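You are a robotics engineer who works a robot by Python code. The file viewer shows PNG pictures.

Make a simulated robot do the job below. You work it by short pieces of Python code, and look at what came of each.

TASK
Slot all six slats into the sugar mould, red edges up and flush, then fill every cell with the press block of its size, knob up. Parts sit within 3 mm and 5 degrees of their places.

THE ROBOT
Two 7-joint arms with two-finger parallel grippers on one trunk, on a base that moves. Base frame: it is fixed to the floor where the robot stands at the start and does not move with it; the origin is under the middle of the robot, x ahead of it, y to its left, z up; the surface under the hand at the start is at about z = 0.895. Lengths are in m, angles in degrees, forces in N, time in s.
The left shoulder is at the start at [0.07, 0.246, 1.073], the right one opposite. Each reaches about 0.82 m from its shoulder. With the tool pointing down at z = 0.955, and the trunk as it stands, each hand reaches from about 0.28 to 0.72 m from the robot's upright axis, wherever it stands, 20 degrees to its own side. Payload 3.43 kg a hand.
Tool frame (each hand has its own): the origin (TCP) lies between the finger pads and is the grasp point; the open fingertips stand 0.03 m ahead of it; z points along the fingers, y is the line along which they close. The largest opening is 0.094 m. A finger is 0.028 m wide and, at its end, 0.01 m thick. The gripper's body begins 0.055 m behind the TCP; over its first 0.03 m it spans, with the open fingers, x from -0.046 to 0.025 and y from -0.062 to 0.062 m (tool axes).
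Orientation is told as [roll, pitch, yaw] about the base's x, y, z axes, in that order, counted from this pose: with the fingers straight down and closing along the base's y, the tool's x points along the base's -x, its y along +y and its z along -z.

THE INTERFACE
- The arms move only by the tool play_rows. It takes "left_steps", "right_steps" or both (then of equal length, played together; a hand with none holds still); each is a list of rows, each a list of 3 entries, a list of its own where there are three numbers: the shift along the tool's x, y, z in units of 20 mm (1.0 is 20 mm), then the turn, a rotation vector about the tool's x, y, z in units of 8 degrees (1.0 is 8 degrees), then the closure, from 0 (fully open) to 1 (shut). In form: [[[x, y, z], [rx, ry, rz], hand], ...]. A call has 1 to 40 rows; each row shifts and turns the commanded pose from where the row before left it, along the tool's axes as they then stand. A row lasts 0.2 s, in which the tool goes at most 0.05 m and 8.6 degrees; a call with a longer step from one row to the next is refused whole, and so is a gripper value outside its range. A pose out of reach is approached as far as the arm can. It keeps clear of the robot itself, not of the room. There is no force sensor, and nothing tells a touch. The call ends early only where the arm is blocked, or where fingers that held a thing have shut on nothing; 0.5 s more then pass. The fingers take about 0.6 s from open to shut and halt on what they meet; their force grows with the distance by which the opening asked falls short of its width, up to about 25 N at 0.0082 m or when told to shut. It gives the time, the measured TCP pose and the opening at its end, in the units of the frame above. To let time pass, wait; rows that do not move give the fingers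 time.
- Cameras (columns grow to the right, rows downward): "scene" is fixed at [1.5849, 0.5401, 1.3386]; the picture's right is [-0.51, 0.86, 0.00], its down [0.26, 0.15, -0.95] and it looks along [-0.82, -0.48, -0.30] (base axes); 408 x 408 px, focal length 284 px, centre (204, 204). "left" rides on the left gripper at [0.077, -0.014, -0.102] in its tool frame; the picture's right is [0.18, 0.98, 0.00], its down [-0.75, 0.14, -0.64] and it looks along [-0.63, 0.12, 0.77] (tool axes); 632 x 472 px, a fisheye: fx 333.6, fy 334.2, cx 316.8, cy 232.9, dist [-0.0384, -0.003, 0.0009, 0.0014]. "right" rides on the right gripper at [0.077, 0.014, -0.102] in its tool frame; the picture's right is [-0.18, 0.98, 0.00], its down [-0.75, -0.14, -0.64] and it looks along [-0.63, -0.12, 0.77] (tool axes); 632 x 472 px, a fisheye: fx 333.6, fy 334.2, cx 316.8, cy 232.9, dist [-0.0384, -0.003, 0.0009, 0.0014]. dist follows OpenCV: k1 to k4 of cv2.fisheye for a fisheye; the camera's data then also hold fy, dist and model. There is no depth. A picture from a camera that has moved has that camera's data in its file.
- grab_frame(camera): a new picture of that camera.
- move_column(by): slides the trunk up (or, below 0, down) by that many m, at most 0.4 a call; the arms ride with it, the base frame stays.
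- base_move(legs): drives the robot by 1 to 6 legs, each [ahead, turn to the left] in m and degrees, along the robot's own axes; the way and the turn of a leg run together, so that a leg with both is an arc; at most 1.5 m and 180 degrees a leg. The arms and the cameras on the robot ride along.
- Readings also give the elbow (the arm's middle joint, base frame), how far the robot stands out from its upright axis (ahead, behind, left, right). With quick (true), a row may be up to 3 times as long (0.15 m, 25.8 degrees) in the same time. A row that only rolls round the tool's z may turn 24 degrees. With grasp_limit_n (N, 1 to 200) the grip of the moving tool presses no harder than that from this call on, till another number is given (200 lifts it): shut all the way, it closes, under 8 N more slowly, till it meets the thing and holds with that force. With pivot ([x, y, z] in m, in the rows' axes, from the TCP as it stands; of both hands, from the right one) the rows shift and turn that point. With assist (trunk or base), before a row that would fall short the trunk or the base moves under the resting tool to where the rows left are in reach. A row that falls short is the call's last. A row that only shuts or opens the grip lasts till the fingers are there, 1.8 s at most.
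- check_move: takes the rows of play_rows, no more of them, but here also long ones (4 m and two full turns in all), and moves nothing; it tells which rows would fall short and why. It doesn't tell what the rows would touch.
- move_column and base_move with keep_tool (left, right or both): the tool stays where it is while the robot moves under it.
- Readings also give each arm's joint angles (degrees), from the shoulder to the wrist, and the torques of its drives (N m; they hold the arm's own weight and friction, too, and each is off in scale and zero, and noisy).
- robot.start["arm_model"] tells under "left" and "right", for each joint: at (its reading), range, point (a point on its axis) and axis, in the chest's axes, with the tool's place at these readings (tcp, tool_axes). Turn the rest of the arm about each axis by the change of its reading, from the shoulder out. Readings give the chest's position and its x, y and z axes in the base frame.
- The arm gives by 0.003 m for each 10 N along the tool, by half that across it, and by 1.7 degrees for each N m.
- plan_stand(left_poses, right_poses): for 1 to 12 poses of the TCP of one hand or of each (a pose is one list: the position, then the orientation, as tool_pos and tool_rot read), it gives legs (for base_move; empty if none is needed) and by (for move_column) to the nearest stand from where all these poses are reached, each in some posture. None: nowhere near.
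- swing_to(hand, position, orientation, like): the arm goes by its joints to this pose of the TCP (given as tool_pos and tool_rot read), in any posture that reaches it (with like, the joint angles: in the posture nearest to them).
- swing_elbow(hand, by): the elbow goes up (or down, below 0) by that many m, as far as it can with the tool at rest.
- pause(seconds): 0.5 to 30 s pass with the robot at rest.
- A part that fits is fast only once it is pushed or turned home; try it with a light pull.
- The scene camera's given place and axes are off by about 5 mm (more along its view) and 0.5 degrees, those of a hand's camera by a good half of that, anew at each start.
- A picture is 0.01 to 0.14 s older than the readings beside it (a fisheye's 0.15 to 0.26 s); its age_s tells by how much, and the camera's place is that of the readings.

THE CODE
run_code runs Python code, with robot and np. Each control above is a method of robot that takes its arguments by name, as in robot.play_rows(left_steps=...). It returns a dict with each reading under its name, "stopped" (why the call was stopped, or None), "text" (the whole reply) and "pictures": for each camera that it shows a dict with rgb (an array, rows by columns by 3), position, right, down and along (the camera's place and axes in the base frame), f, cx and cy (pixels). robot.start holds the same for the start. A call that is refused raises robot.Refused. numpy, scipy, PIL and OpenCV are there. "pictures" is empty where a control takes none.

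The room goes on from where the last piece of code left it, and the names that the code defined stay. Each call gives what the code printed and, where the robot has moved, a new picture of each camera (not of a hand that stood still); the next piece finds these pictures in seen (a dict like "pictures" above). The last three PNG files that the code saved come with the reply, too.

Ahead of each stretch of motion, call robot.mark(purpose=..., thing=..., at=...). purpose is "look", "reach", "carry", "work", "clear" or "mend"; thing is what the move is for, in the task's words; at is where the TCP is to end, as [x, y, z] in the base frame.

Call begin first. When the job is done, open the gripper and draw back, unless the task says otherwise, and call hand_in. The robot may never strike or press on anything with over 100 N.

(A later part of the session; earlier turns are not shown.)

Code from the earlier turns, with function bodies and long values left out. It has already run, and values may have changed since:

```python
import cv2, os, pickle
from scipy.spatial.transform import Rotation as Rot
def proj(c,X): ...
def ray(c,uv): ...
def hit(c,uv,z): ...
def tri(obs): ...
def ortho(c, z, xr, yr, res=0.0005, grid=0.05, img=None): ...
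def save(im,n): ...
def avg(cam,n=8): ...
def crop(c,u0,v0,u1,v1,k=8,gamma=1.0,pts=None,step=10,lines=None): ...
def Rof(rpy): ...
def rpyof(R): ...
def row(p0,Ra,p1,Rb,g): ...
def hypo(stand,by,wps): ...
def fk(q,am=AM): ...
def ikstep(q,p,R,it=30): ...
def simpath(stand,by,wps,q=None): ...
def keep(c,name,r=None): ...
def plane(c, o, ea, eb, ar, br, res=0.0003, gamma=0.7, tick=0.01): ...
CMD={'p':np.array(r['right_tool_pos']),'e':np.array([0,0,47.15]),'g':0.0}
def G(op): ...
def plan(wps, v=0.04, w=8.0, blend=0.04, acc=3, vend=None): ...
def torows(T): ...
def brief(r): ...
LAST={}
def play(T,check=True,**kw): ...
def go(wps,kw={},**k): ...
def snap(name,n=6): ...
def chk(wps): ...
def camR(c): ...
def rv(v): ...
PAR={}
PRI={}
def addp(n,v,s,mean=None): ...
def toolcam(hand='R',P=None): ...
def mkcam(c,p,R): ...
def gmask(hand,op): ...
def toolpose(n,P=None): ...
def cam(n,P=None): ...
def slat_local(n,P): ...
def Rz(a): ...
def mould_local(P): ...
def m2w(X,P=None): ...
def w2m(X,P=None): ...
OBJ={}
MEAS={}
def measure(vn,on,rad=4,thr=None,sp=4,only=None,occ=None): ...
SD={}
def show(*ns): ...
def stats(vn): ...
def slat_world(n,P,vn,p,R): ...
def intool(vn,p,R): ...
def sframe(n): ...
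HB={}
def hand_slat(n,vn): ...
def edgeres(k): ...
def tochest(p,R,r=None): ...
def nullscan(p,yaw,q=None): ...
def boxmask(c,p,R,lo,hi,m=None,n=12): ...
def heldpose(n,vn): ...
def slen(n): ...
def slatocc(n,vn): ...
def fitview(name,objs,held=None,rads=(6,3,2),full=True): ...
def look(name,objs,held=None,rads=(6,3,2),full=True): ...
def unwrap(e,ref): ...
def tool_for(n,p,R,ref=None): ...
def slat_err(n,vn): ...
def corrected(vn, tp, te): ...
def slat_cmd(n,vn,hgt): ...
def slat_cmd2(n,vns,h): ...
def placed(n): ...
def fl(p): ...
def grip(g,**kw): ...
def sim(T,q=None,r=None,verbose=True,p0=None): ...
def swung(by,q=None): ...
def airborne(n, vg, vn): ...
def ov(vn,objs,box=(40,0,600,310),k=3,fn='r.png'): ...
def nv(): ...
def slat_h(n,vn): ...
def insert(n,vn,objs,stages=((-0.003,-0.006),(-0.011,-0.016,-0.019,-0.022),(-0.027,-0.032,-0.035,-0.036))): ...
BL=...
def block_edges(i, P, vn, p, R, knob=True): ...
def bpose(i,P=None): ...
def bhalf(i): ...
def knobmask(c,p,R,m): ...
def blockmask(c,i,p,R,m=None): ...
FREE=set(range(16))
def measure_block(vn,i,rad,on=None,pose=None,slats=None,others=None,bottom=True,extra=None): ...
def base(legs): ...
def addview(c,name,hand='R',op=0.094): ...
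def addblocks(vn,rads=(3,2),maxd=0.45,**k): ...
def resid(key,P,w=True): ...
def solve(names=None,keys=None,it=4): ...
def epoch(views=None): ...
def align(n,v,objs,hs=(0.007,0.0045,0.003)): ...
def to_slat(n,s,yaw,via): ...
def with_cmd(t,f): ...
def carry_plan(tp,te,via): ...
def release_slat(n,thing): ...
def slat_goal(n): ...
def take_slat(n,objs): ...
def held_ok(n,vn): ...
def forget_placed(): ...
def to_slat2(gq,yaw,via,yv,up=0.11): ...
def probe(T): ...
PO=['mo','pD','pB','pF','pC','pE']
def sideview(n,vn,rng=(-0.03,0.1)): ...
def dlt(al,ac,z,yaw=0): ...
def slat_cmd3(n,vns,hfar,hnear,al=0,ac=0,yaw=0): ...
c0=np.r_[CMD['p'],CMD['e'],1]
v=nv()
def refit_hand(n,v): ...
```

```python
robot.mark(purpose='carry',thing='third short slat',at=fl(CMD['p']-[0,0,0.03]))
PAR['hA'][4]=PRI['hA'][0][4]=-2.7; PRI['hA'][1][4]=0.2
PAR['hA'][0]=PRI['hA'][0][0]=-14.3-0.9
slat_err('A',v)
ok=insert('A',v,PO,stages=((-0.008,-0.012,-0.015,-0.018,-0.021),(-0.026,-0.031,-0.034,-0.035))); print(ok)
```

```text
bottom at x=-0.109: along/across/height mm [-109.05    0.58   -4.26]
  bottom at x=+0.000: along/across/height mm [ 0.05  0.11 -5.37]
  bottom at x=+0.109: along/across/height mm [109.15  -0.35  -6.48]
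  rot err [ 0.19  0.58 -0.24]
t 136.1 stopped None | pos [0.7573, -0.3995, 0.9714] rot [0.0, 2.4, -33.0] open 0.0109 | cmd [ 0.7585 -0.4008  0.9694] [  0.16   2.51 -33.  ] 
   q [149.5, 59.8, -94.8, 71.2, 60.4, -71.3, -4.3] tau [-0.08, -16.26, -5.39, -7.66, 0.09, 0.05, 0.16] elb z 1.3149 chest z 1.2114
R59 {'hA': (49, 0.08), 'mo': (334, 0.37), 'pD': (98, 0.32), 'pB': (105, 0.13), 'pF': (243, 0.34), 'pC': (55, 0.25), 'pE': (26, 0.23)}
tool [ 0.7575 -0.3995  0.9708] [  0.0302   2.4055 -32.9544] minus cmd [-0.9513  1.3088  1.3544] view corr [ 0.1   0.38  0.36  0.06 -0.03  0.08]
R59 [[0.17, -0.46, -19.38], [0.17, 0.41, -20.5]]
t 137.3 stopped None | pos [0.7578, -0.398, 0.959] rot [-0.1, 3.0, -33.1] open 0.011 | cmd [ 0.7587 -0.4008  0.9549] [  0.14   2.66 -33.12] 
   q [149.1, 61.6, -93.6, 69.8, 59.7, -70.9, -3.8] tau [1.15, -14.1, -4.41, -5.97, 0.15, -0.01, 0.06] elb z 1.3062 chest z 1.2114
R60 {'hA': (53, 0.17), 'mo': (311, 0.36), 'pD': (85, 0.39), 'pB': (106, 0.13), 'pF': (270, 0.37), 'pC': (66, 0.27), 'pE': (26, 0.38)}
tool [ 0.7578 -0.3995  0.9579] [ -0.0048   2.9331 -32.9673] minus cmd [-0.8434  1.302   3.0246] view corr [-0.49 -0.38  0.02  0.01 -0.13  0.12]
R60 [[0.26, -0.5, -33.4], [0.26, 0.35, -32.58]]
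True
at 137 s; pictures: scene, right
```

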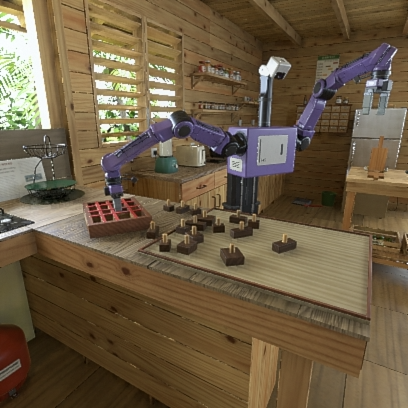

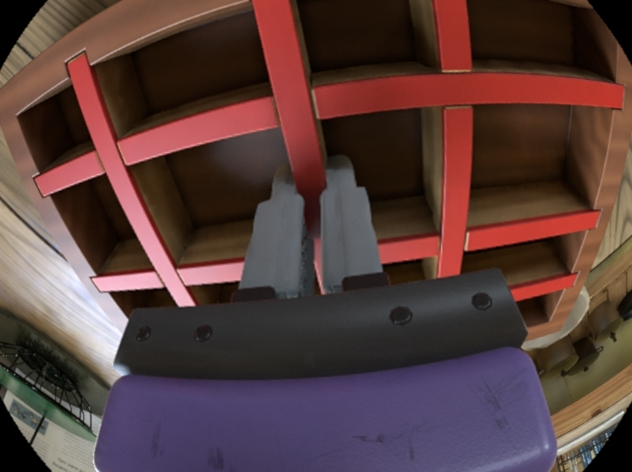

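```python
release_slat('A','third short slat')
forget_placed(); epoch(); PO=['mo','pD','pB','pF','pC','pE','pA']; PRI['pA'][1][:]=[.5,.5,.2,1.5]
v=nv(); look(v,PO,rads=(4,3,2)); show(*PO); ov(v,PO)
S1=avg('scene'); save(crop(S1,75,180,165,245,16,0.7),'s.png')
```

```text
t 138.0 stopped None | pos [0.7576, -0.3977, 0.9585] rot [0.1, 2.6, -32.9] open 0.0241 | cmd [ 0.7587 -0.4008  0.9564] [  0.14   2.66 -33.12] 
   q [149.2, 61.5, -93.7, 70.3, 59.8, -70.4, -4.4] tau [0.27, -16.05, -5.79, -7.35, 0.04, -0.16, 0.17] elb z 1.3093 chest z 1.2114
R61 {'mo': (303, 0.23), 'pD': (83, 0.3), 'pB': (94, 0.11), 'pF': (285, 0.34), 'pC': (62, 0.22), 'pE': (25, 0.28), 'pA': (75, 0.18)}
tool [ 0.758  -0.3991  0.956 ] [  0.1411   2.603  -33.0002] minus cmd [-0.6721  1.7425 -0.3774] view corr [ 0.46 -0.66 -1.5  -0.03 -0.06 -0.02]
mo [ 773.02 -402.86   56.78  948.75] +- [0.62 0.61 0.12 0.28]
pD [ 0.59 -0.02 -0.    0.59] +- [0.14 0.14 0.04 0.12]
pB [ 0.05 -0.38 -0.28  0.28] +- [0.1  0.12 0.06 0.14]
pF [ 0.67 -0.02  0.06  0.47] +- [0.1  0.07 0.03 0.09]
pC [ 0.2  -0.06  0.05  0.08] +- [0.13 0.17 0.08 0.14]
pE [ 0.56 -0.4  -0.07  0.27] +- [0.26 0.26 0.09 0.13]
pA [ 0.   -0.45  0.21  0.33] +- [0.5  0.14 0.08 0.76]
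at 138 s; pictures: scene, right, r.png, s.png
```

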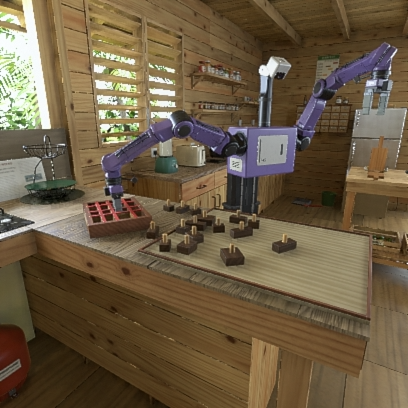

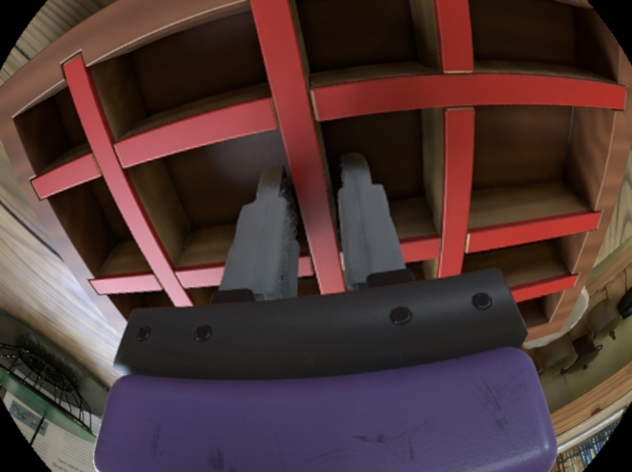

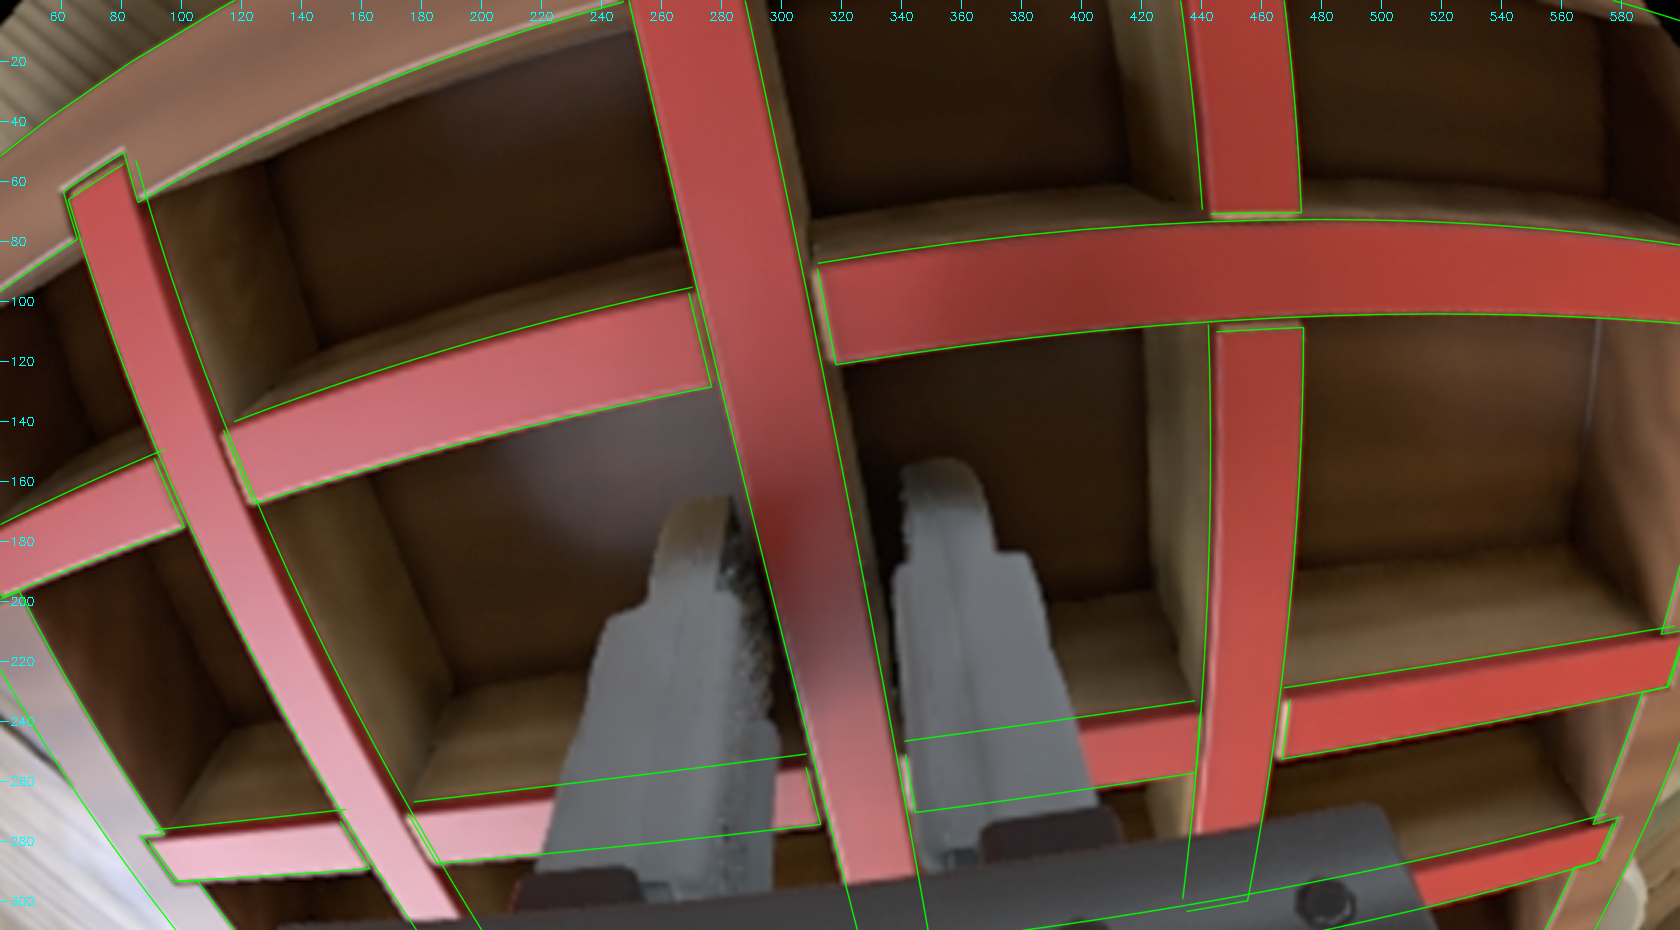

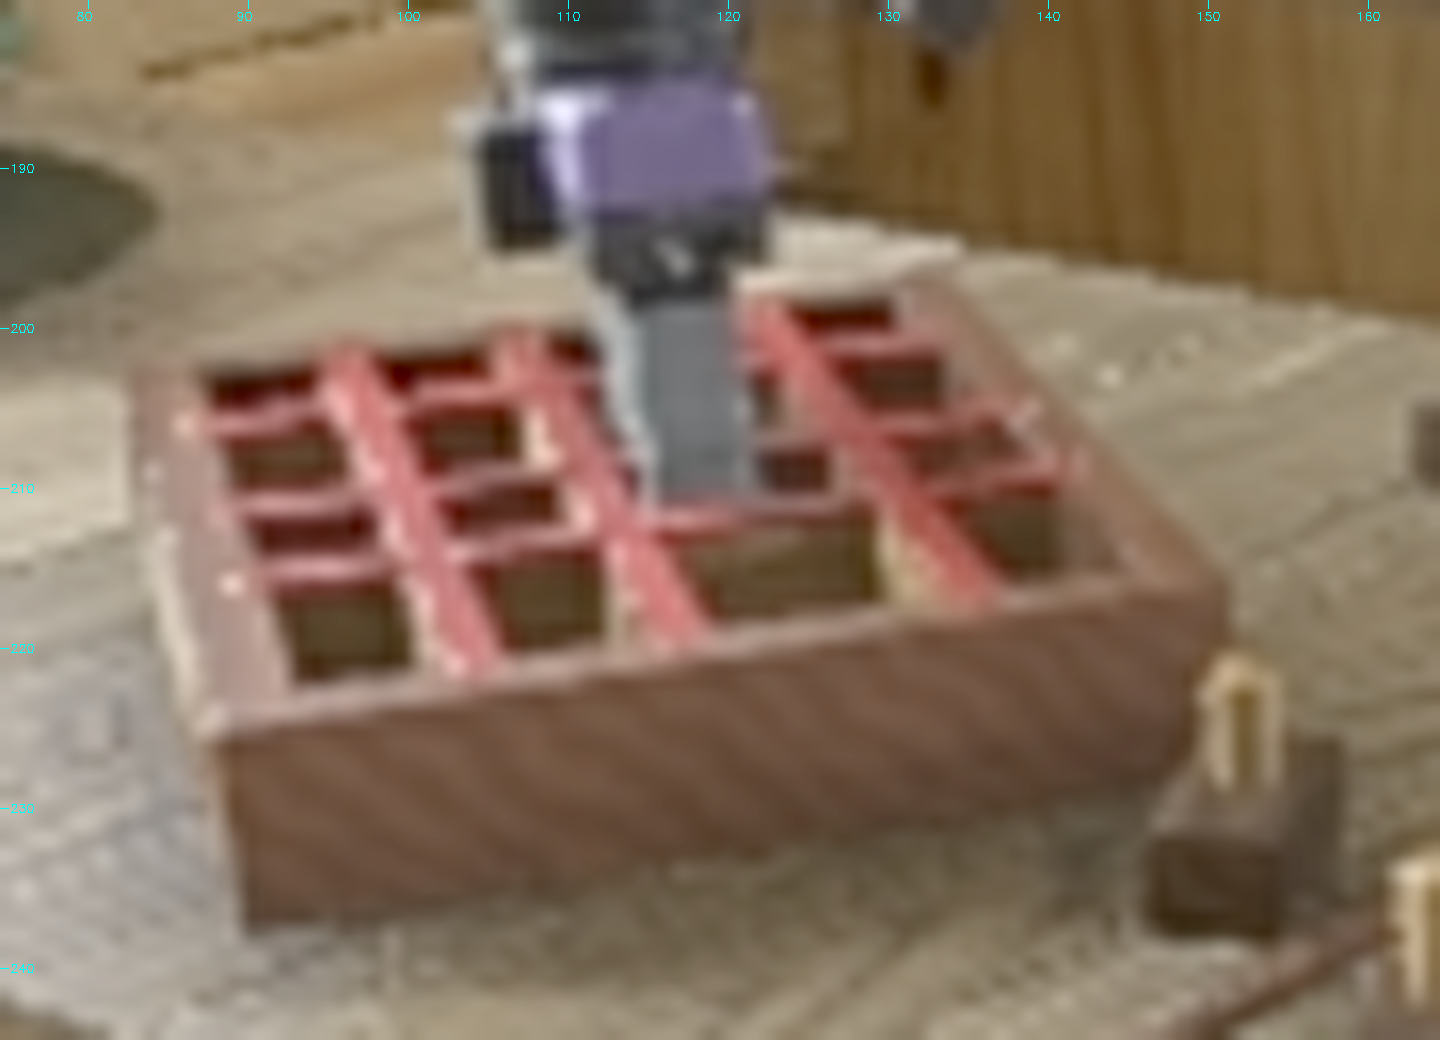

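```python
# fold what is known into priors, so that later fits stay small
solve(it=2)
for a in ['mR','gu','gv','sl','sw','md','rh','sz']: PRI[a]=(PAR[a].copy(),np.maximum(SD[a]*0.6,0.01))
PRI['mo']=(PAR['mo'].copy(),np.array([.7,.7,.15,.3])); PRI['zc']=(PAR['zc'].copy(),np.array([.7])); PRI['bd']=(PAR['bd'].copy(),np.array([.3,.5,.2,.8]))
for i in range(16): PRI['b%d'%i]=(PAR['b%d'%i].copy(),np.array([.6,.6,.7]))
for n in 'ABCDEF': PRI['p'+n]=(PAR['p'+n].copy(),np.array([.3,.3,.1,.15 if n!='A' else .5]))
MEAS0=dict(MEAS); MEAS.clear()
def cell(ci,cj):
    a,b=PAR['md'][:2]/2; us=[-a-6,*PAR['gu'],a+6]; vs=[-b-6,*PAR['gv'],b+6]
    u=(us[ci]+us[ci+1])/2; w=(vs[cj]+vs[cj+1])/2; du=dv=0
    for k in (ci,ci+1):
        if 1<=k<=3: d=PAR['p'+'CAB'[k-1]]; du-=(d[1]+np.radians(d[2])*w)/2
    for k in (cj,cj+1):
        if 1<=k<=3: d=PAR['p'+'EDF'[k-1]]; dv+=(d[1]+np.radians(d[2])*u)/2
    return np.array([u+du,w+dv,0])/1000
ASG={12:(3,1),14:(2,1),15:(1,1),7:(0,1),4:(3,2),8:(2,2),11:(1,2),9:(0,2),13:(3,3),10:(2,3),3:(1,3),6:(0,3),5:(3,0),2:(2,0),1:(1,0),0:(0,0)}
def cyaw(i): return PAR['mo'][2]+(90 if BL[i][3:5]==(60,48) else 0)
def pickyaw(i,lo=-75):
    y=PAR['mo'][2]-90+PAR['b%d'%i][2]-cyaw(i); return (y-lo)%180+lo
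GO=G(0.036); GR=G(0.024); ZT=0.040
OFF=np.array([0.0,0.0013,0]); OFFM=np.array([-0.0007,0.0012,0.0005])
def shoulder():
    r=LAST['r']; return np.array(r['chest position'])+np.array(r['chest axes']).T@[0.07,-0.246,0]
def viapt(a,b,z,rmin=0.40):
    s=shoulder()[:2]; m=(a[:2]+b[:2])/2; d=np.linalg.norm(m-s); want=min(rmin,(np.linalg.norm(a[:2]-s)+np.linalg.norm(b[:2]-s))/2)
    return np.r_[s+(m-s)*max(1,want/d),z]
def reach_plan(i,yaw=None,rmin=0.42,z=1.04,fy=0.5):
    yaw=pickyaw(i) if yaw is None else yaw; gq=bpose(i)[0]+[0,0,ZT]-OFF; a=CMD['p']; y0=CMD['e'][2]
    return plan([(np.r_[a[:2],max(z,a[2]+0.001)],y0,CMD['g']),(viapt(a,gq,z,rmin),y0+(yaw-y0)*fy,GO),(np.r_[gq[:2],z-0.005],yaw,GO),(gq,yaw,GO)],blend=[(0.028,0.05),0.2,(0.05,0.03)],w=8.5,v=0.045)
def bcarry_plan(tp,te,rmin=0.42,fy=0.5):
    a=CMD['p']; y0=CMD['e'][2]
    T=plan([(np.r_[a[:2],1.07],y0,1),(viapt(a,tp,1.075,rmin),y0+(te[2]-y0)*fy,1),(np.r_[tp[:2],1.08],te,1),(tp+[0,0,0.004],te,1)],blend=[(0.04,0.05),0.2,(0.05,0.028)],v=0.045,w=8.5)
    return np.vstack([T,[np.r_[tp,te,1]]])
def trial(i,**k):
    T=reach_plan(i,**k); q=sim(T); tp=m2w(cell(*ASG[i])+[0,0,0.073]); te=np.array([0,0,PAR['mo'][2]-90])
    T2=with_cmd(T[-1],lambda:bcarry_plan(tp,te)); T2=np.vstack([T2,[np.r_[tp-[0,0,0.042],te,1]]]); sim(T2,q,p0=T[-1])
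    A=np.vstack([T,T2]); A=A if len(A)<=40 else np.vstack([T,T2[1::2],T2[-1:]]); return probe(A)
for i in (12,14,15,7,4,8,11,9,13,10,3,6):
    print(i,round(pickyaw(i))); trial(i)
def bname(i): return 'press block %d x %d mm'%(BL[i][3]-2,BL[i][4]-2)
def reach_block(i,**k):
    T=reach_plan(i,**k); robot.mark(purpose='reach',thing=bname(i),at=fl(T[-1,:3])); play(T)
    v=nv(); addview(snap(v),v); addblocks(v,(7,4,3,2)); solve(['v'+v]+['b%d'%j for j in FREE],[k for k in MEAS if k[0]==v]); measure_block(v,i,2); solve(['v'+v]+['b%d'%j for j in FREE],[k for k in MEAS if k[0]==v])
    stats(v); pp,RR=intool(v,*bpose(i)); print('block in tool',pp,np.degrees(np.arctan2(RR[1,0],RR[0,0])),'corr',np.round(PAR['v'+v],2)); return v,pp
v,pp=reach_block(12); ov(v,['b12'],(160,60,460,260),5)
```

```text
12 61
sim rows 21 q [117.  -7. -31.  69.  55. -68. -13.] elbow end 1.320 min 1.312 err 0.0001 dq 8 margins [ 19.  15.  49.  36. 102.  90. 151.]
sim rows 22 q [138.  63. -78.  51.  56. -78.  16.] elbow end 1.284 min 1.284 err 0.0001 dq 11 margins [ 24.  15.  59.  46. 105.  76. 153.]
  ok 33
14 17
sim rows 19 q [145. -20. -23. 127.  64. -43.  -1.] elbow end 1.421 min 1.312 err 0.0001 dq 8 margins [ 19.   0.  49.  15.  99.  90. 158.]
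sim rows 21 q [159.  66. -94.  54.  48. -75.  10.] elbow end 1.296 min 1.296 err 0.0001 dq 12 margins [  7.   0.  48.  15. 100.  80. 159.]
  ok 40
15 1
sim rows 17 q [149. -17. -27. 140.  69. -37.  -3.] elbow end 1.439 min 1.312 err 0.0001 dq 10 margins [ 14.   0.  49.   3.  95.  90. 157.]
sim rows 21 q [ 169.   70. -111.   52.   56.  -78.    2.] elbow end 1.285 min 1.285 err 0.0002 dq 13 margins [  0.   0.  34.   3.  96.  77. 157.]
  ok 38
7 38
sim rows 16 q [139.  -0. -42. 119.  58. -44. -41.] elbow end 1.414 min 1.311 err 0.0001 dq 8 margins [ 19.  19.  49.  24. 103.  90. 131.]
sim rows 20 q [ 169.   80. -135.   44.   84.  -89.   -5.] elbow end 1.243 min 1.243 err 0.0001 dq 22 margins [  0.  15.   9.  23.  78.  67. 132.]
  ok 36
4 14
sim rows 14 q [144.   2. -52. 135.  65. -38. -41.] elbow end 1.436 min 1.312 err 0.0002 dq 10 margins [ 19.  18.  48.   8.  99.  90. 131.]
sim rows 14 q [139.  50. -80.  76.  59. -67.   5.] elbow end 1.332 min 1.332 err 0.0001 dq 11 margins [ 20.  13.  59.   8.  99.  86. 132.]
  ok 28
8 64
sim rows 16 q [133.  19. -46.  92.  45. -54. -57.] elbow end 1.377 min 1.312 err 0.0001 dq 7 margins [ 19.  39.  49.  46. 102.  90. 115.]
sim rows 18 q [148.  54. -91.  78.  59. -66.  -5.] elbow end 1.337 min 1.337 err 0.0001 dq 6 margins [ 18.  37.  49.  47. 105.  87. 116.]
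  ok 34
11 -47
sim rows 19 q [103.  16. -46.  43.  68. -84.  86.] elbow end 1.254 min 1.254 err 0.0001 dq 12 margins [19. 35. 49. 41. 96. 76. 85.]
sim rows 22 q [ 161.   58. -104.   76.   56.  -66.  -11.] elbow end 1.337 min 1.258 err 0.0002 dq 12 margins [ 8. 33. 39. 41. 96. 73. 84.]
  ok 31
9 0
sim rows 15 q [116.  25. -48.  64.  58. -71.  15.] elbow end 1.307 min 1.307 err 0.0001 dq 6 margins [ 19.  46.  49.  57. 102.  88. 155.]
sim rows 20 q [ 170.   64. -120.   71.   62.  -71.  -18.] elbow end 1.318 min 1.311 err 0.0001 dq 8 margins [  0.  44.  25.  51. 102.  84. 153.]
  ok 35
13 54
sim rows 18 q [135.  -6. -34. 110.  56. -48. -38.] elbow end 1.399 min 1.312 err 0.0001 dq 8 margins [ 19.  14.  49.  29. 103.  90. 134.]
sim rows 17 q [141.  40. -80.  94.  59. -59.  -3.] elbow end 1.367 min 1.367 err 0.0001 dq 6 margins [ 24.  12.  60.  32. 105.  93. 134.]
  ok 35
10 -61
sim rows 14 q [112.  33. -54.  56.  66. -77.  71.] elbow end 1.282 min 1.282 err 0.0001 dq 10 margins [19. 53. 49. 54. 98. 83. 99.]
sim rows 15 q [152.  44. -91.  96.  55. -56. -12.] elbow end 1.377 min 1.287 err 0.0001 dq 11 margins [16. 49. 51. 48. 99. 79. 99.]
  ok 29
3 -64
sim rows 11 q [126.  32. -65.  88.  66. -62.  42.] elbow end 1.337 min 1.311 err 0.0001 dq 9 margins [ 19.  51.  49.  55.  98.  89. 127.]
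sim rows 14 q [ 158.   49. -102.   94.   58.  -58.  -21.] elbow end 1.370 min 1.340 err 0.0001 dq 10 margins [ 12.  48.  40.  47.  98.  90. 124.]
  ok 25
6 -1
sim rows 13 q [133.  16. -57. 106.  60. -52. -14.] elbow end 1.386 min 1.311 err 0.0001 dq 8 margins [ 19.  35.  49.  38. 103.  90. 158.]
sim rows 17 q [ 168.   54. -116.   89.   59.  -61.  -28.] elbow end 1.359 min 1.359 err 0.0001 dq 6 margins [  2.  32.  28.  35. 104.  92. 144.]
  ok 30
t 142.8 stopped None | pos [0.6942, 0.3271, 0.9717] rot [-0.1, 0.1, 61.5] open 0.0361 | cmd [0.6946 0.3244 0.9732] [ 0.    0.   61.47] 
   q [116.0, -7.0, -31.0, 67.9, 55.5, -68.8, -12.2] tau [18.51, -1.46, -5.11, -7.21, 0.1, 0.02, 0.1] elb z 1.3177 chest z 1.2134
R62 {'b11': (72, 0.13), 'b12': (79, 0.2)}
block in tool [-0.3235 -0.5797 39.0238] 89.67178993889901 corr [-0.14 -0.63  0.96  0.04  0.06 -0.06]
at 143 s; pictures: scene, right, r.png
```

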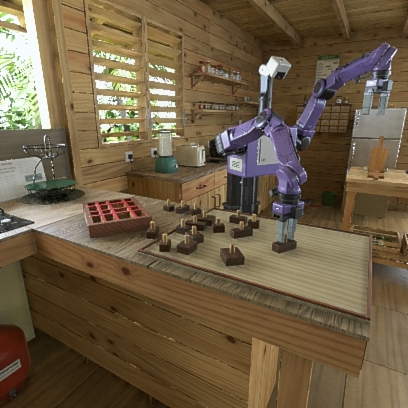

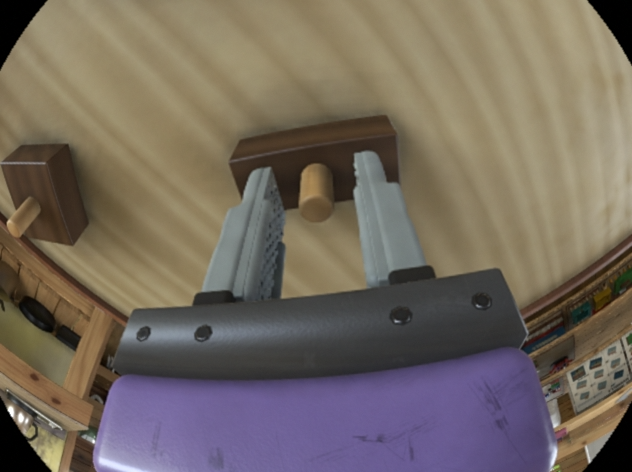

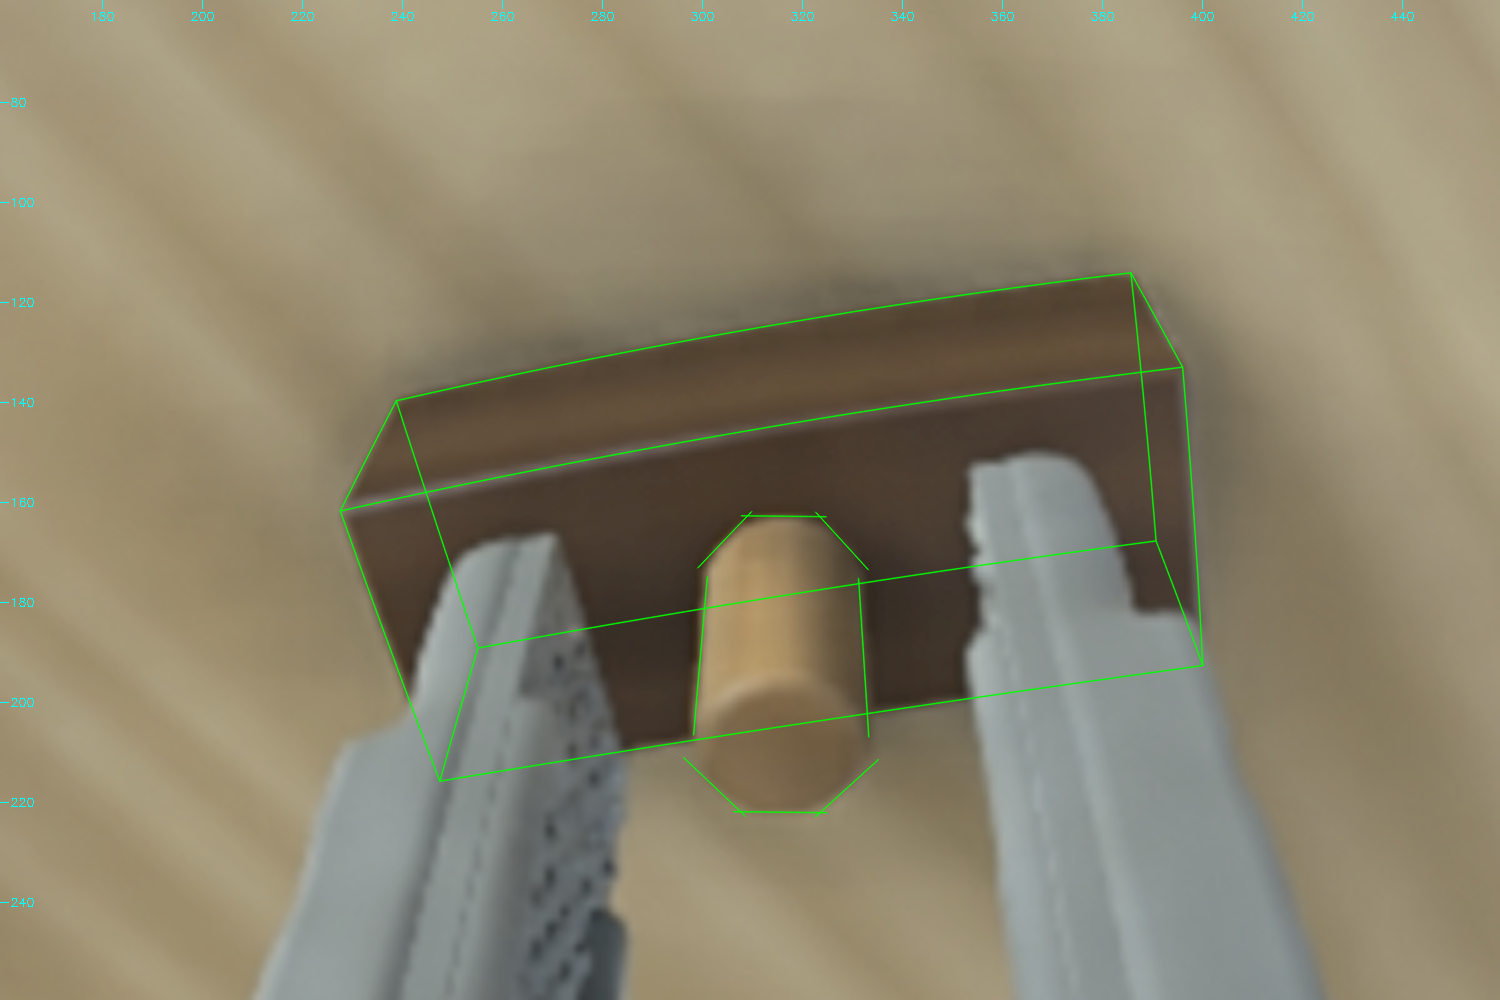

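```python
DONE={}
def kpose(i,vn,P=None):
    P=P or PAR; tp,tR=toolpose(vn,P); h=P['k%d'%i]; return tp+tR@h[:3]/1000,tR@rv(h[3:])@HB[i]
def meas_held(vn,i,rad): return measure_block(vn,i,rad,on='k%d'%i,pose=kpose(i,vn),others=[],slats=[])
def take_block(i,vo):
    r=grip(1.0); assert 0.011<r['right_opening']<0.017,r['right_opening']
    vg=nv(); addview(snap(vg),vg); FREE.discard(i); addblocks(vg,(5,3,2))
    p,R=intool(vo,*bpose(i)); p2,R2=intool(vg,*bpose(i)); HB[i]=np.round(R); k='k%d'%i
    e=(np.degrees(Rot.from_matrix(R@HB[i].T).as_rotvec())+np.degrees(Rot.from_matrix(R2@HB[i].T).as_rotvec()))/2
    nref=sum(len(MEAS[q]) for q in MEAS if q[0]==vg)
    addp(k,[p[0],0,p2[2] if nref>40 else p[2]-0.7,0,e[1],e[2]],[1,.2,.4 if nref>40 else .7,.2,.2,2])
    OBJ[k]=(lambda P,vn: block_edges(i,P,vn,*kpose(i,vn,P)),'any',[k,'bd'])
    for rad in (5,3,2): meas_held(vg,i,rad); solve([k],[(vg,k)])
    print('before',np.round(p,2),np.round(p2,2),np.round(e,2),nref); show(k); edgeres((vg,k)); return vg
def donepose(j): return m2w(cell(*ASG[j])+[0,0,(PAR['bd'][1]-34.3)/1000]),Rz(cyaw(j))
def lookm(i=None,rads=(6,3,2),upd=True):
    v=nv(); addview(snap(v),v)
    for n_,rad in enumerate(rads):
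        c=cam(v); occ=np.zeros((472,632),np.uint8)
        if i is not None: blockmask(c,i,*kpose(i,v),occ)
        for j in DONE: knobmask(c,*donepose(j),occ)
        occ=cv2.dilate(occ,np.ones((9,9),np.uint8))
        for o in PO: measure(v,o,rad,occ=occ,thr=5 if o=='mo' else None)
        solve(['v'+v]+(PO[1:] if upd and n_==len(rads)-1 else []),[q for q in MEAS if q[0]==v],it=3)
    stats(v); p,R=toolpose(v); print('  tool-cmd',np.round((p-CMD['p'])*1000,2),'corr',np.round(PAR['v'+v],2)); return v
def bgoal(i):
    R=Rz(cyaw(i)); h=PAR['k%d'%i]
    y=rpyof(R@(rv(h[3:])@HB[i]).T)[2]
    if abs((y+33+180)%360-180)>90: R=Rz(cyaw(i)+180)
    return m2w(cell(*ASG[i])),R
def btool(i,hgt,du=0,dv=0):
    p,R=bgoal(i); h=PAR['k%d'%i]; tR=R@(rv(h[3:])@HB[i]).T
    return p+Rz(PAR['mo'][2])@[du,dv,0]/1000+[0,0,hgt+PAR['bd'][1]/1000]-tR@h[:3]/1000,unwrap(rpyof(tR),-33)
def berr(i,v):
    p,R=kpose(i,v); gp,gR=bgoal(i); M=Rz(PAR['mo'][2])
    d=M.T@(p+R@[0,0,-PAR['bd'][1]/1000]-gp)*1000; e=M.T@np.degrees(Rot.from_matrix(R@gR.T).as_rotvec())
    print('  block bottom U,V,h',np.round(d,2),'rot',np.round(e,2)); return d,e
def bcmd(i,vs,h,**k): return np.mean([np.r_[np.r_[corrected(x,*btool(i,h,**k))],1.0] for x in vs],0)
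def carry_block(i,**k):
    tp,te=btool(i,0.007); robot.mark(purpose='carry',thing=bname(i),at=fl(tp-[0,0,0.041]))
    play(bcarry_plan(tp-OFFM,te,**k)); v=lookm(i)
    if meas_held(v,i,2): edgeres((v,'k%d'%i))
    return v,berr(i,v)
vg=take_block(12,v); ov(vg,['k12'],(160,60,460,260),4,'l.png')
v,(d,e)=carry_block(12); ov(v,['k12']+PO,(120,0,520,300),4)
```

```text
t 143.6 stopped None | pos [0.6944, 0.327, 0.9714] rot [0.0, 0.2, 61.3] open 0.0138 | cmd [0.6946 0.3244 0.9732] [ 0.    0.   61.47] 
   q [116.0, -7.0, -31.0, 67.8, 55.5, -68.8, -12.2] tau [18.31, -1.59, -5.04, -7.22, 0.01, 0.02, 0.07] elb z 1.3177 chest z 1.2134
before [-0.32 -0.58 39.02] [ 0.   -0.23 37.87] [ 0.04 -0.17 -0.36] 73
k12 [-0.32 -0.2  38.4  -0.06 -0.07 -0.33] +- [0.12 0.08 0.21 0.19 0.17 0.21]
('R63', 'k12') {0: -0.11, 1: 0.64, 3: -0.02, 6: -0.15, 10: -0.33, 11: -0.46, 15: -0.25, 18: 0.11, 19: 0.39}
t 148.4 stopped None | pos [0.8588, -0.3366, 1.0206] rot [0.0, -0.1, -33.4] open 0.0138 | cmd [ 0.8599 -0.3379  1.0206] [ -0.06   0.07 -33.55] 
   q [142.3, 59.6, -82.9, 52.4, 57.4, -82.0, 18.1] tau [2.99, -16.21, -4.42, -8.57, 0.0, -0.12, 0.17] elb z 1.3097 chest z 1.2132
R64 {'mo': (225, 0.41), 'pD': (122, 0.31), 'pB': (58, 0.09), 'pF': (106, 0.1), 'pC': (63, 0.16), 'pE': (46, 0.11), 'pA': (88, 0.1)}
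  tool-cmd [-1.56  1.51 -0.2 ] corr [-0.53 -0.19  0.2  -0.03 -0.04  0.1 ]
('R64', 'k12') {0: -0.14, 1: -0.83, 3: -0.73, 6: -0.71, 10: -0.17, 11: 0.21, 15: -0.72, 18: 0.09, 19: 0.64}
  block bottom U,V,h [0.14 0.82 6.3 ] rot [-0.14 -0.06  0.2 ]
at 148 s; pictures: scene, right, l.png, r.png
```

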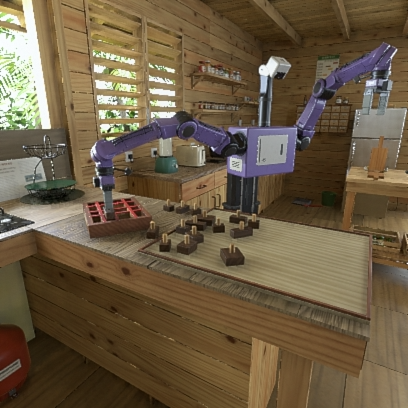

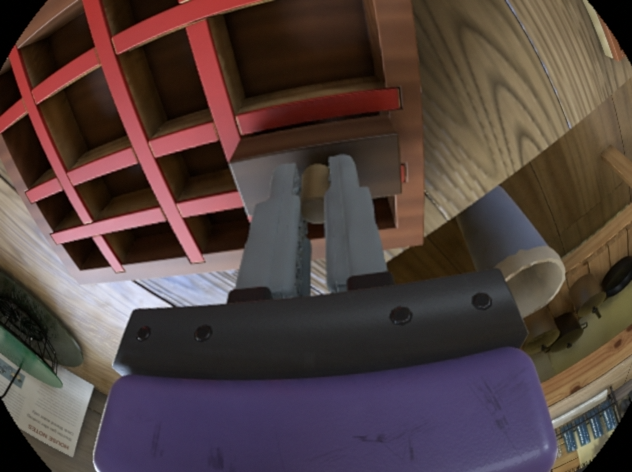

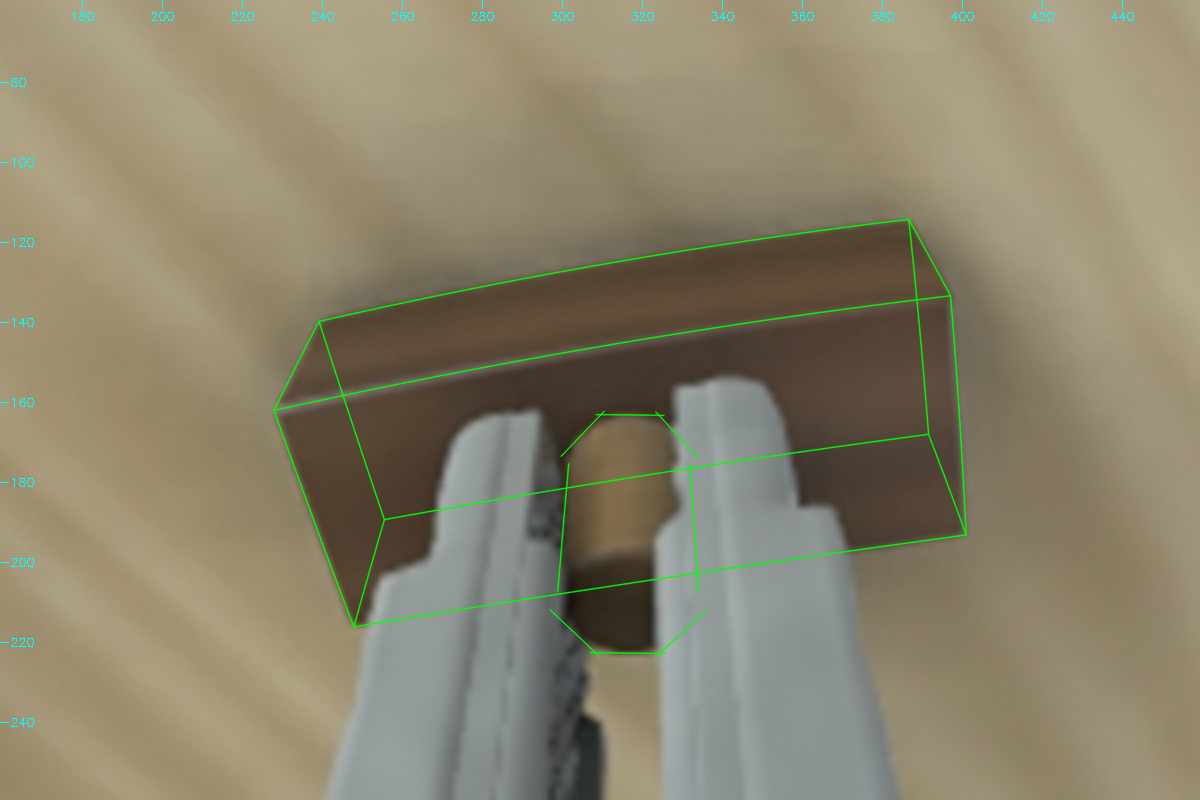

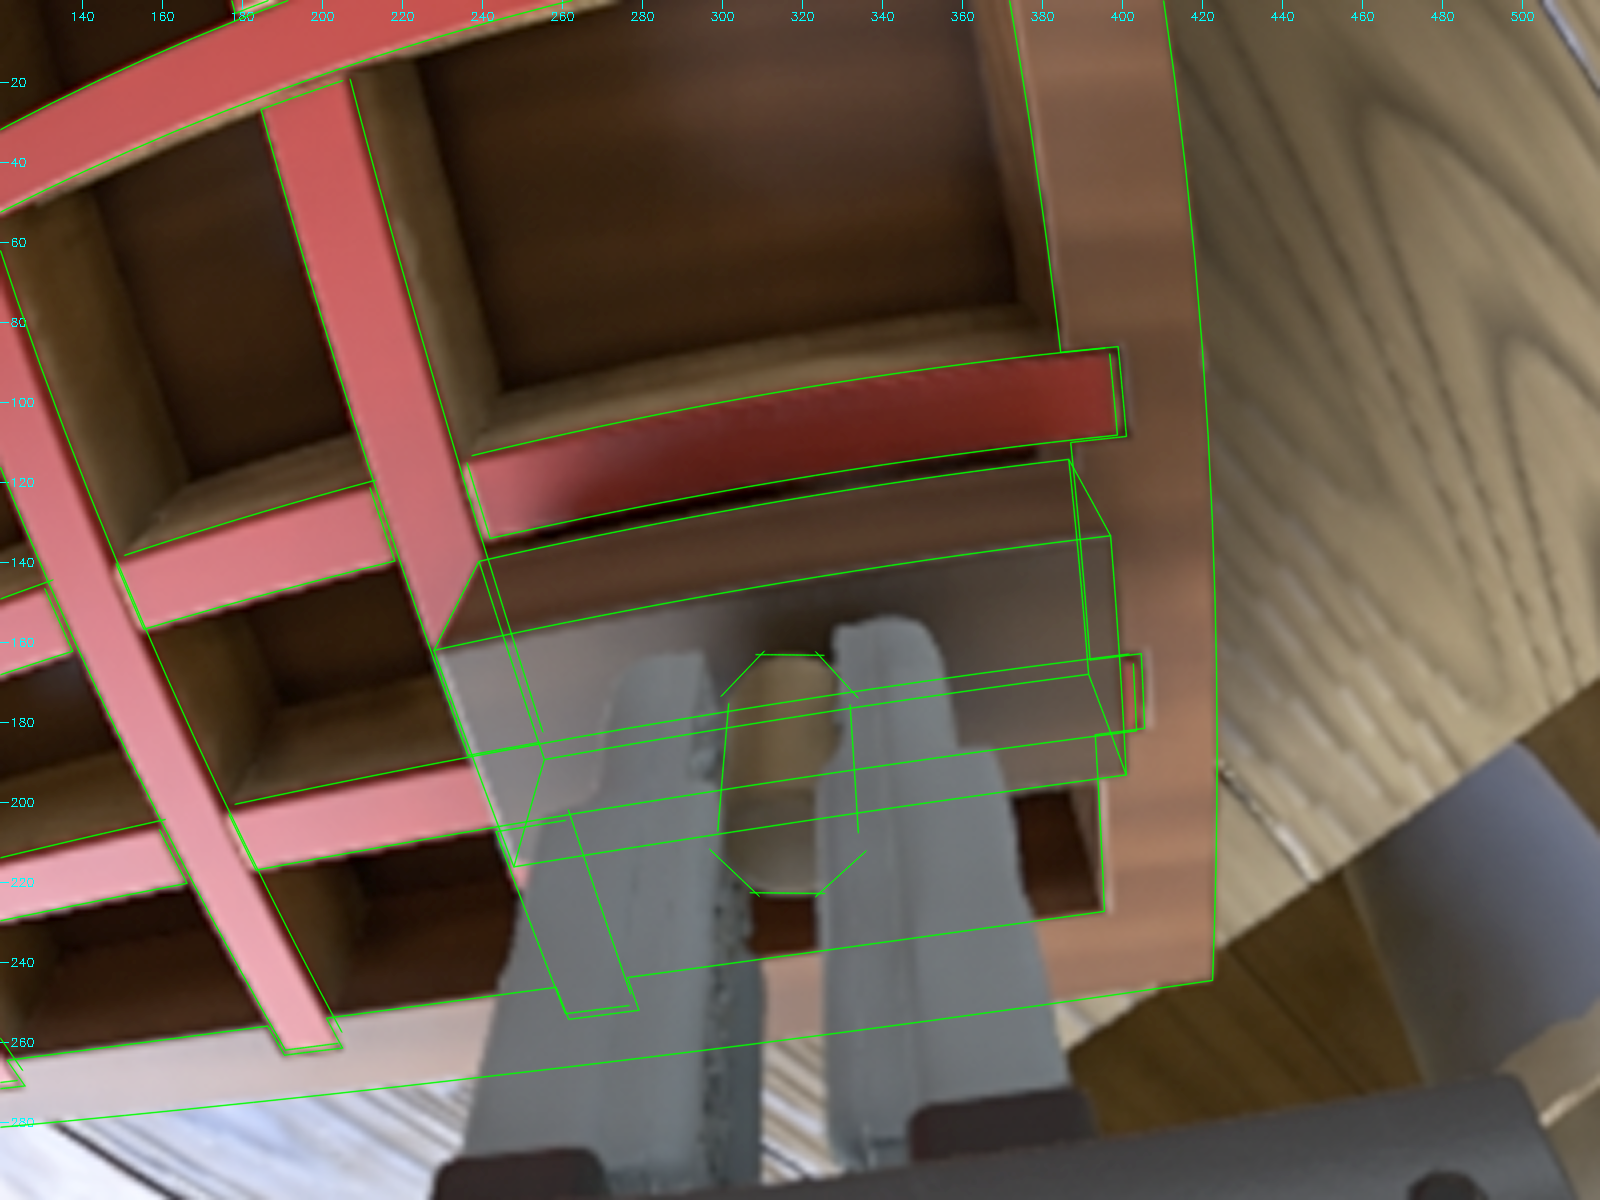

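```python
def slip(i,v):
    k='k%d'%i; n=measure(v,k,4,thr=4,only=[15,18,19],sp=1000)
    e=resid((v,k),PAR,False) if n else np.array([]); ids=MEAS[v,k][:,0].astype(int) if n else []; MEAS.pop((v,k),None)
    print('  knob',dict(zip(map(int,ids),np.round(e,2).tolist()))); return n>0 and np.median(np.abs(e))>1.6
def put_block(i,v):
    d,e=berr(i,v); vs=[v]
    if np.abs(d[:2]).max()>1.25 or abs(e[2])>0.8:
        play(np.array([bcmd(i,vs,h) for h in (min(0.0045,d[2]/1000),0.003)])); v=lookm(i,(4,2,2)); d,e=berr(i,v); vs=[v]
        if np.abs(d[:2]).max()>1.5: print('STILL OFF'); return False
    hs=[h for h in (0.005,0.003,0.001,-0.0015,-0.0045) if h<d[2]/1000-0.0005]
    play(np.array([bcmd(i,vs,h) for h in hs])); v=lookm(i,(4,2,2)); d,e=berr(i,v); vs.append(v)
    if slip(i,v) or d[2]>-2.6: print('NOT IN'); ov(v,['k%d'%i],(160,60,460,260),4); return False
    play(np.array([bcmd(i,vs,h) for h in (-0.011,-0.020,-0.028,-0.033,-0.0345)])); v=lookm(i,(4,2,2)); d,e=berr(i,v)
    if slip(i,v) or d[2]>-31.5: print('NOT HOME'); ov(v,['k%d'%i],(160,60,460,260),4); return False
    ov(v,['k%d'%i],(160,60,460,260),3,'p%d.png'%i)
    return True
def release_block(i):
    robot.mark(purpose='clear',thing=bname(i),at=fl(CMD['p'])); grip(GR); DONE[i]=1
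    for k in list(MEAS): MEAS.pop(k)
    for n in 'ABCDEF': PRI['p'+n]=(PAR['p'+n].copy(),np.array([.25,.25,.08,.1]))
    for j in FREE: PRI['b%d'%j]=(PAR['b%d'%j].copy(),np.array([.5,.5,.6]))
ok=put_block(12,v); print(ok)
```

```text
block bottom U,V,h [0.14 0.82 6.3 ] rot [-0.14 -0.06  0.2 ]
t 149.8 stopped None | pos [0.8602, -0.3366, 1.0103] rot [-0.1, 0.0, -33.9] open 0.0138 | cmd [ 0.8607 -0.3385  1.0098] [ -0.12   0.2  -33.75] 
   q [141.2, 60.7, -81.4, 51.9, 56.9, -80.9, 18.4] tau [2.73, -16.86, -4.17, -8.26, 0.1, 0.03, 0.1] elb z 1.301 chest z 1.2132
R65 {'mo': (208, 0.27), 'pD': (117, 0.28), 'pB': (60, 0.1), 'pF': (104, 0.11), 'pC': (57, 0.2), 'pE': (38, 0.09), 'pA': (77, 0.1)}
  tool-cmd [-0.85  1.76  0.48] corr [-0.54  0.3   0.18  0.02 -0.02  0.04]
  block bottom U,V,h [ 0.64 -0.44 -3.82] rot [-0.08 -0.03 -0.35]
  knob {15: -0.71, 18: 0.07, 19: 0.68}
t 151.2 stopped None | pos [0.8596, -0.3383, 0.9808] rot [-0.1, -0.1, -33.9] open 0.0138 | cmd [ 0.8604 -0.3386  0.9794] [ -0.14   0.24 -33.57] 
   q [138.7, 63.3, -77.6, 51.4, 55.1, -77.4, 17.2] tau [2.37, -15.14, -4.31, -7.98, 0.01, 0.04, 0.07] elb z 1.2873 chest z 1.2132
R66 {'mo': (200, 0.28), 'pD': (75, 0.17), 'pB': (73, 0.17), 'pF': (107, 0.2), 'pC': (40, 0.16), 'pE': (41, 0.15), 'pA': (72, 0.17)}
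  tool-cmd [-1.53  1.31  1.23] corr [-1.03 -0.01  0.6   0.11 -0.04  0.08]
  block bottom U,V,h [ -0.28  -0.   -33.41] rot [-0.13 -0.14 -0.29]
  knob {15: 0.14, 18: 0.19, 19: 0.74}
True
at 151 s; pictures: scene, right, p12.png
```

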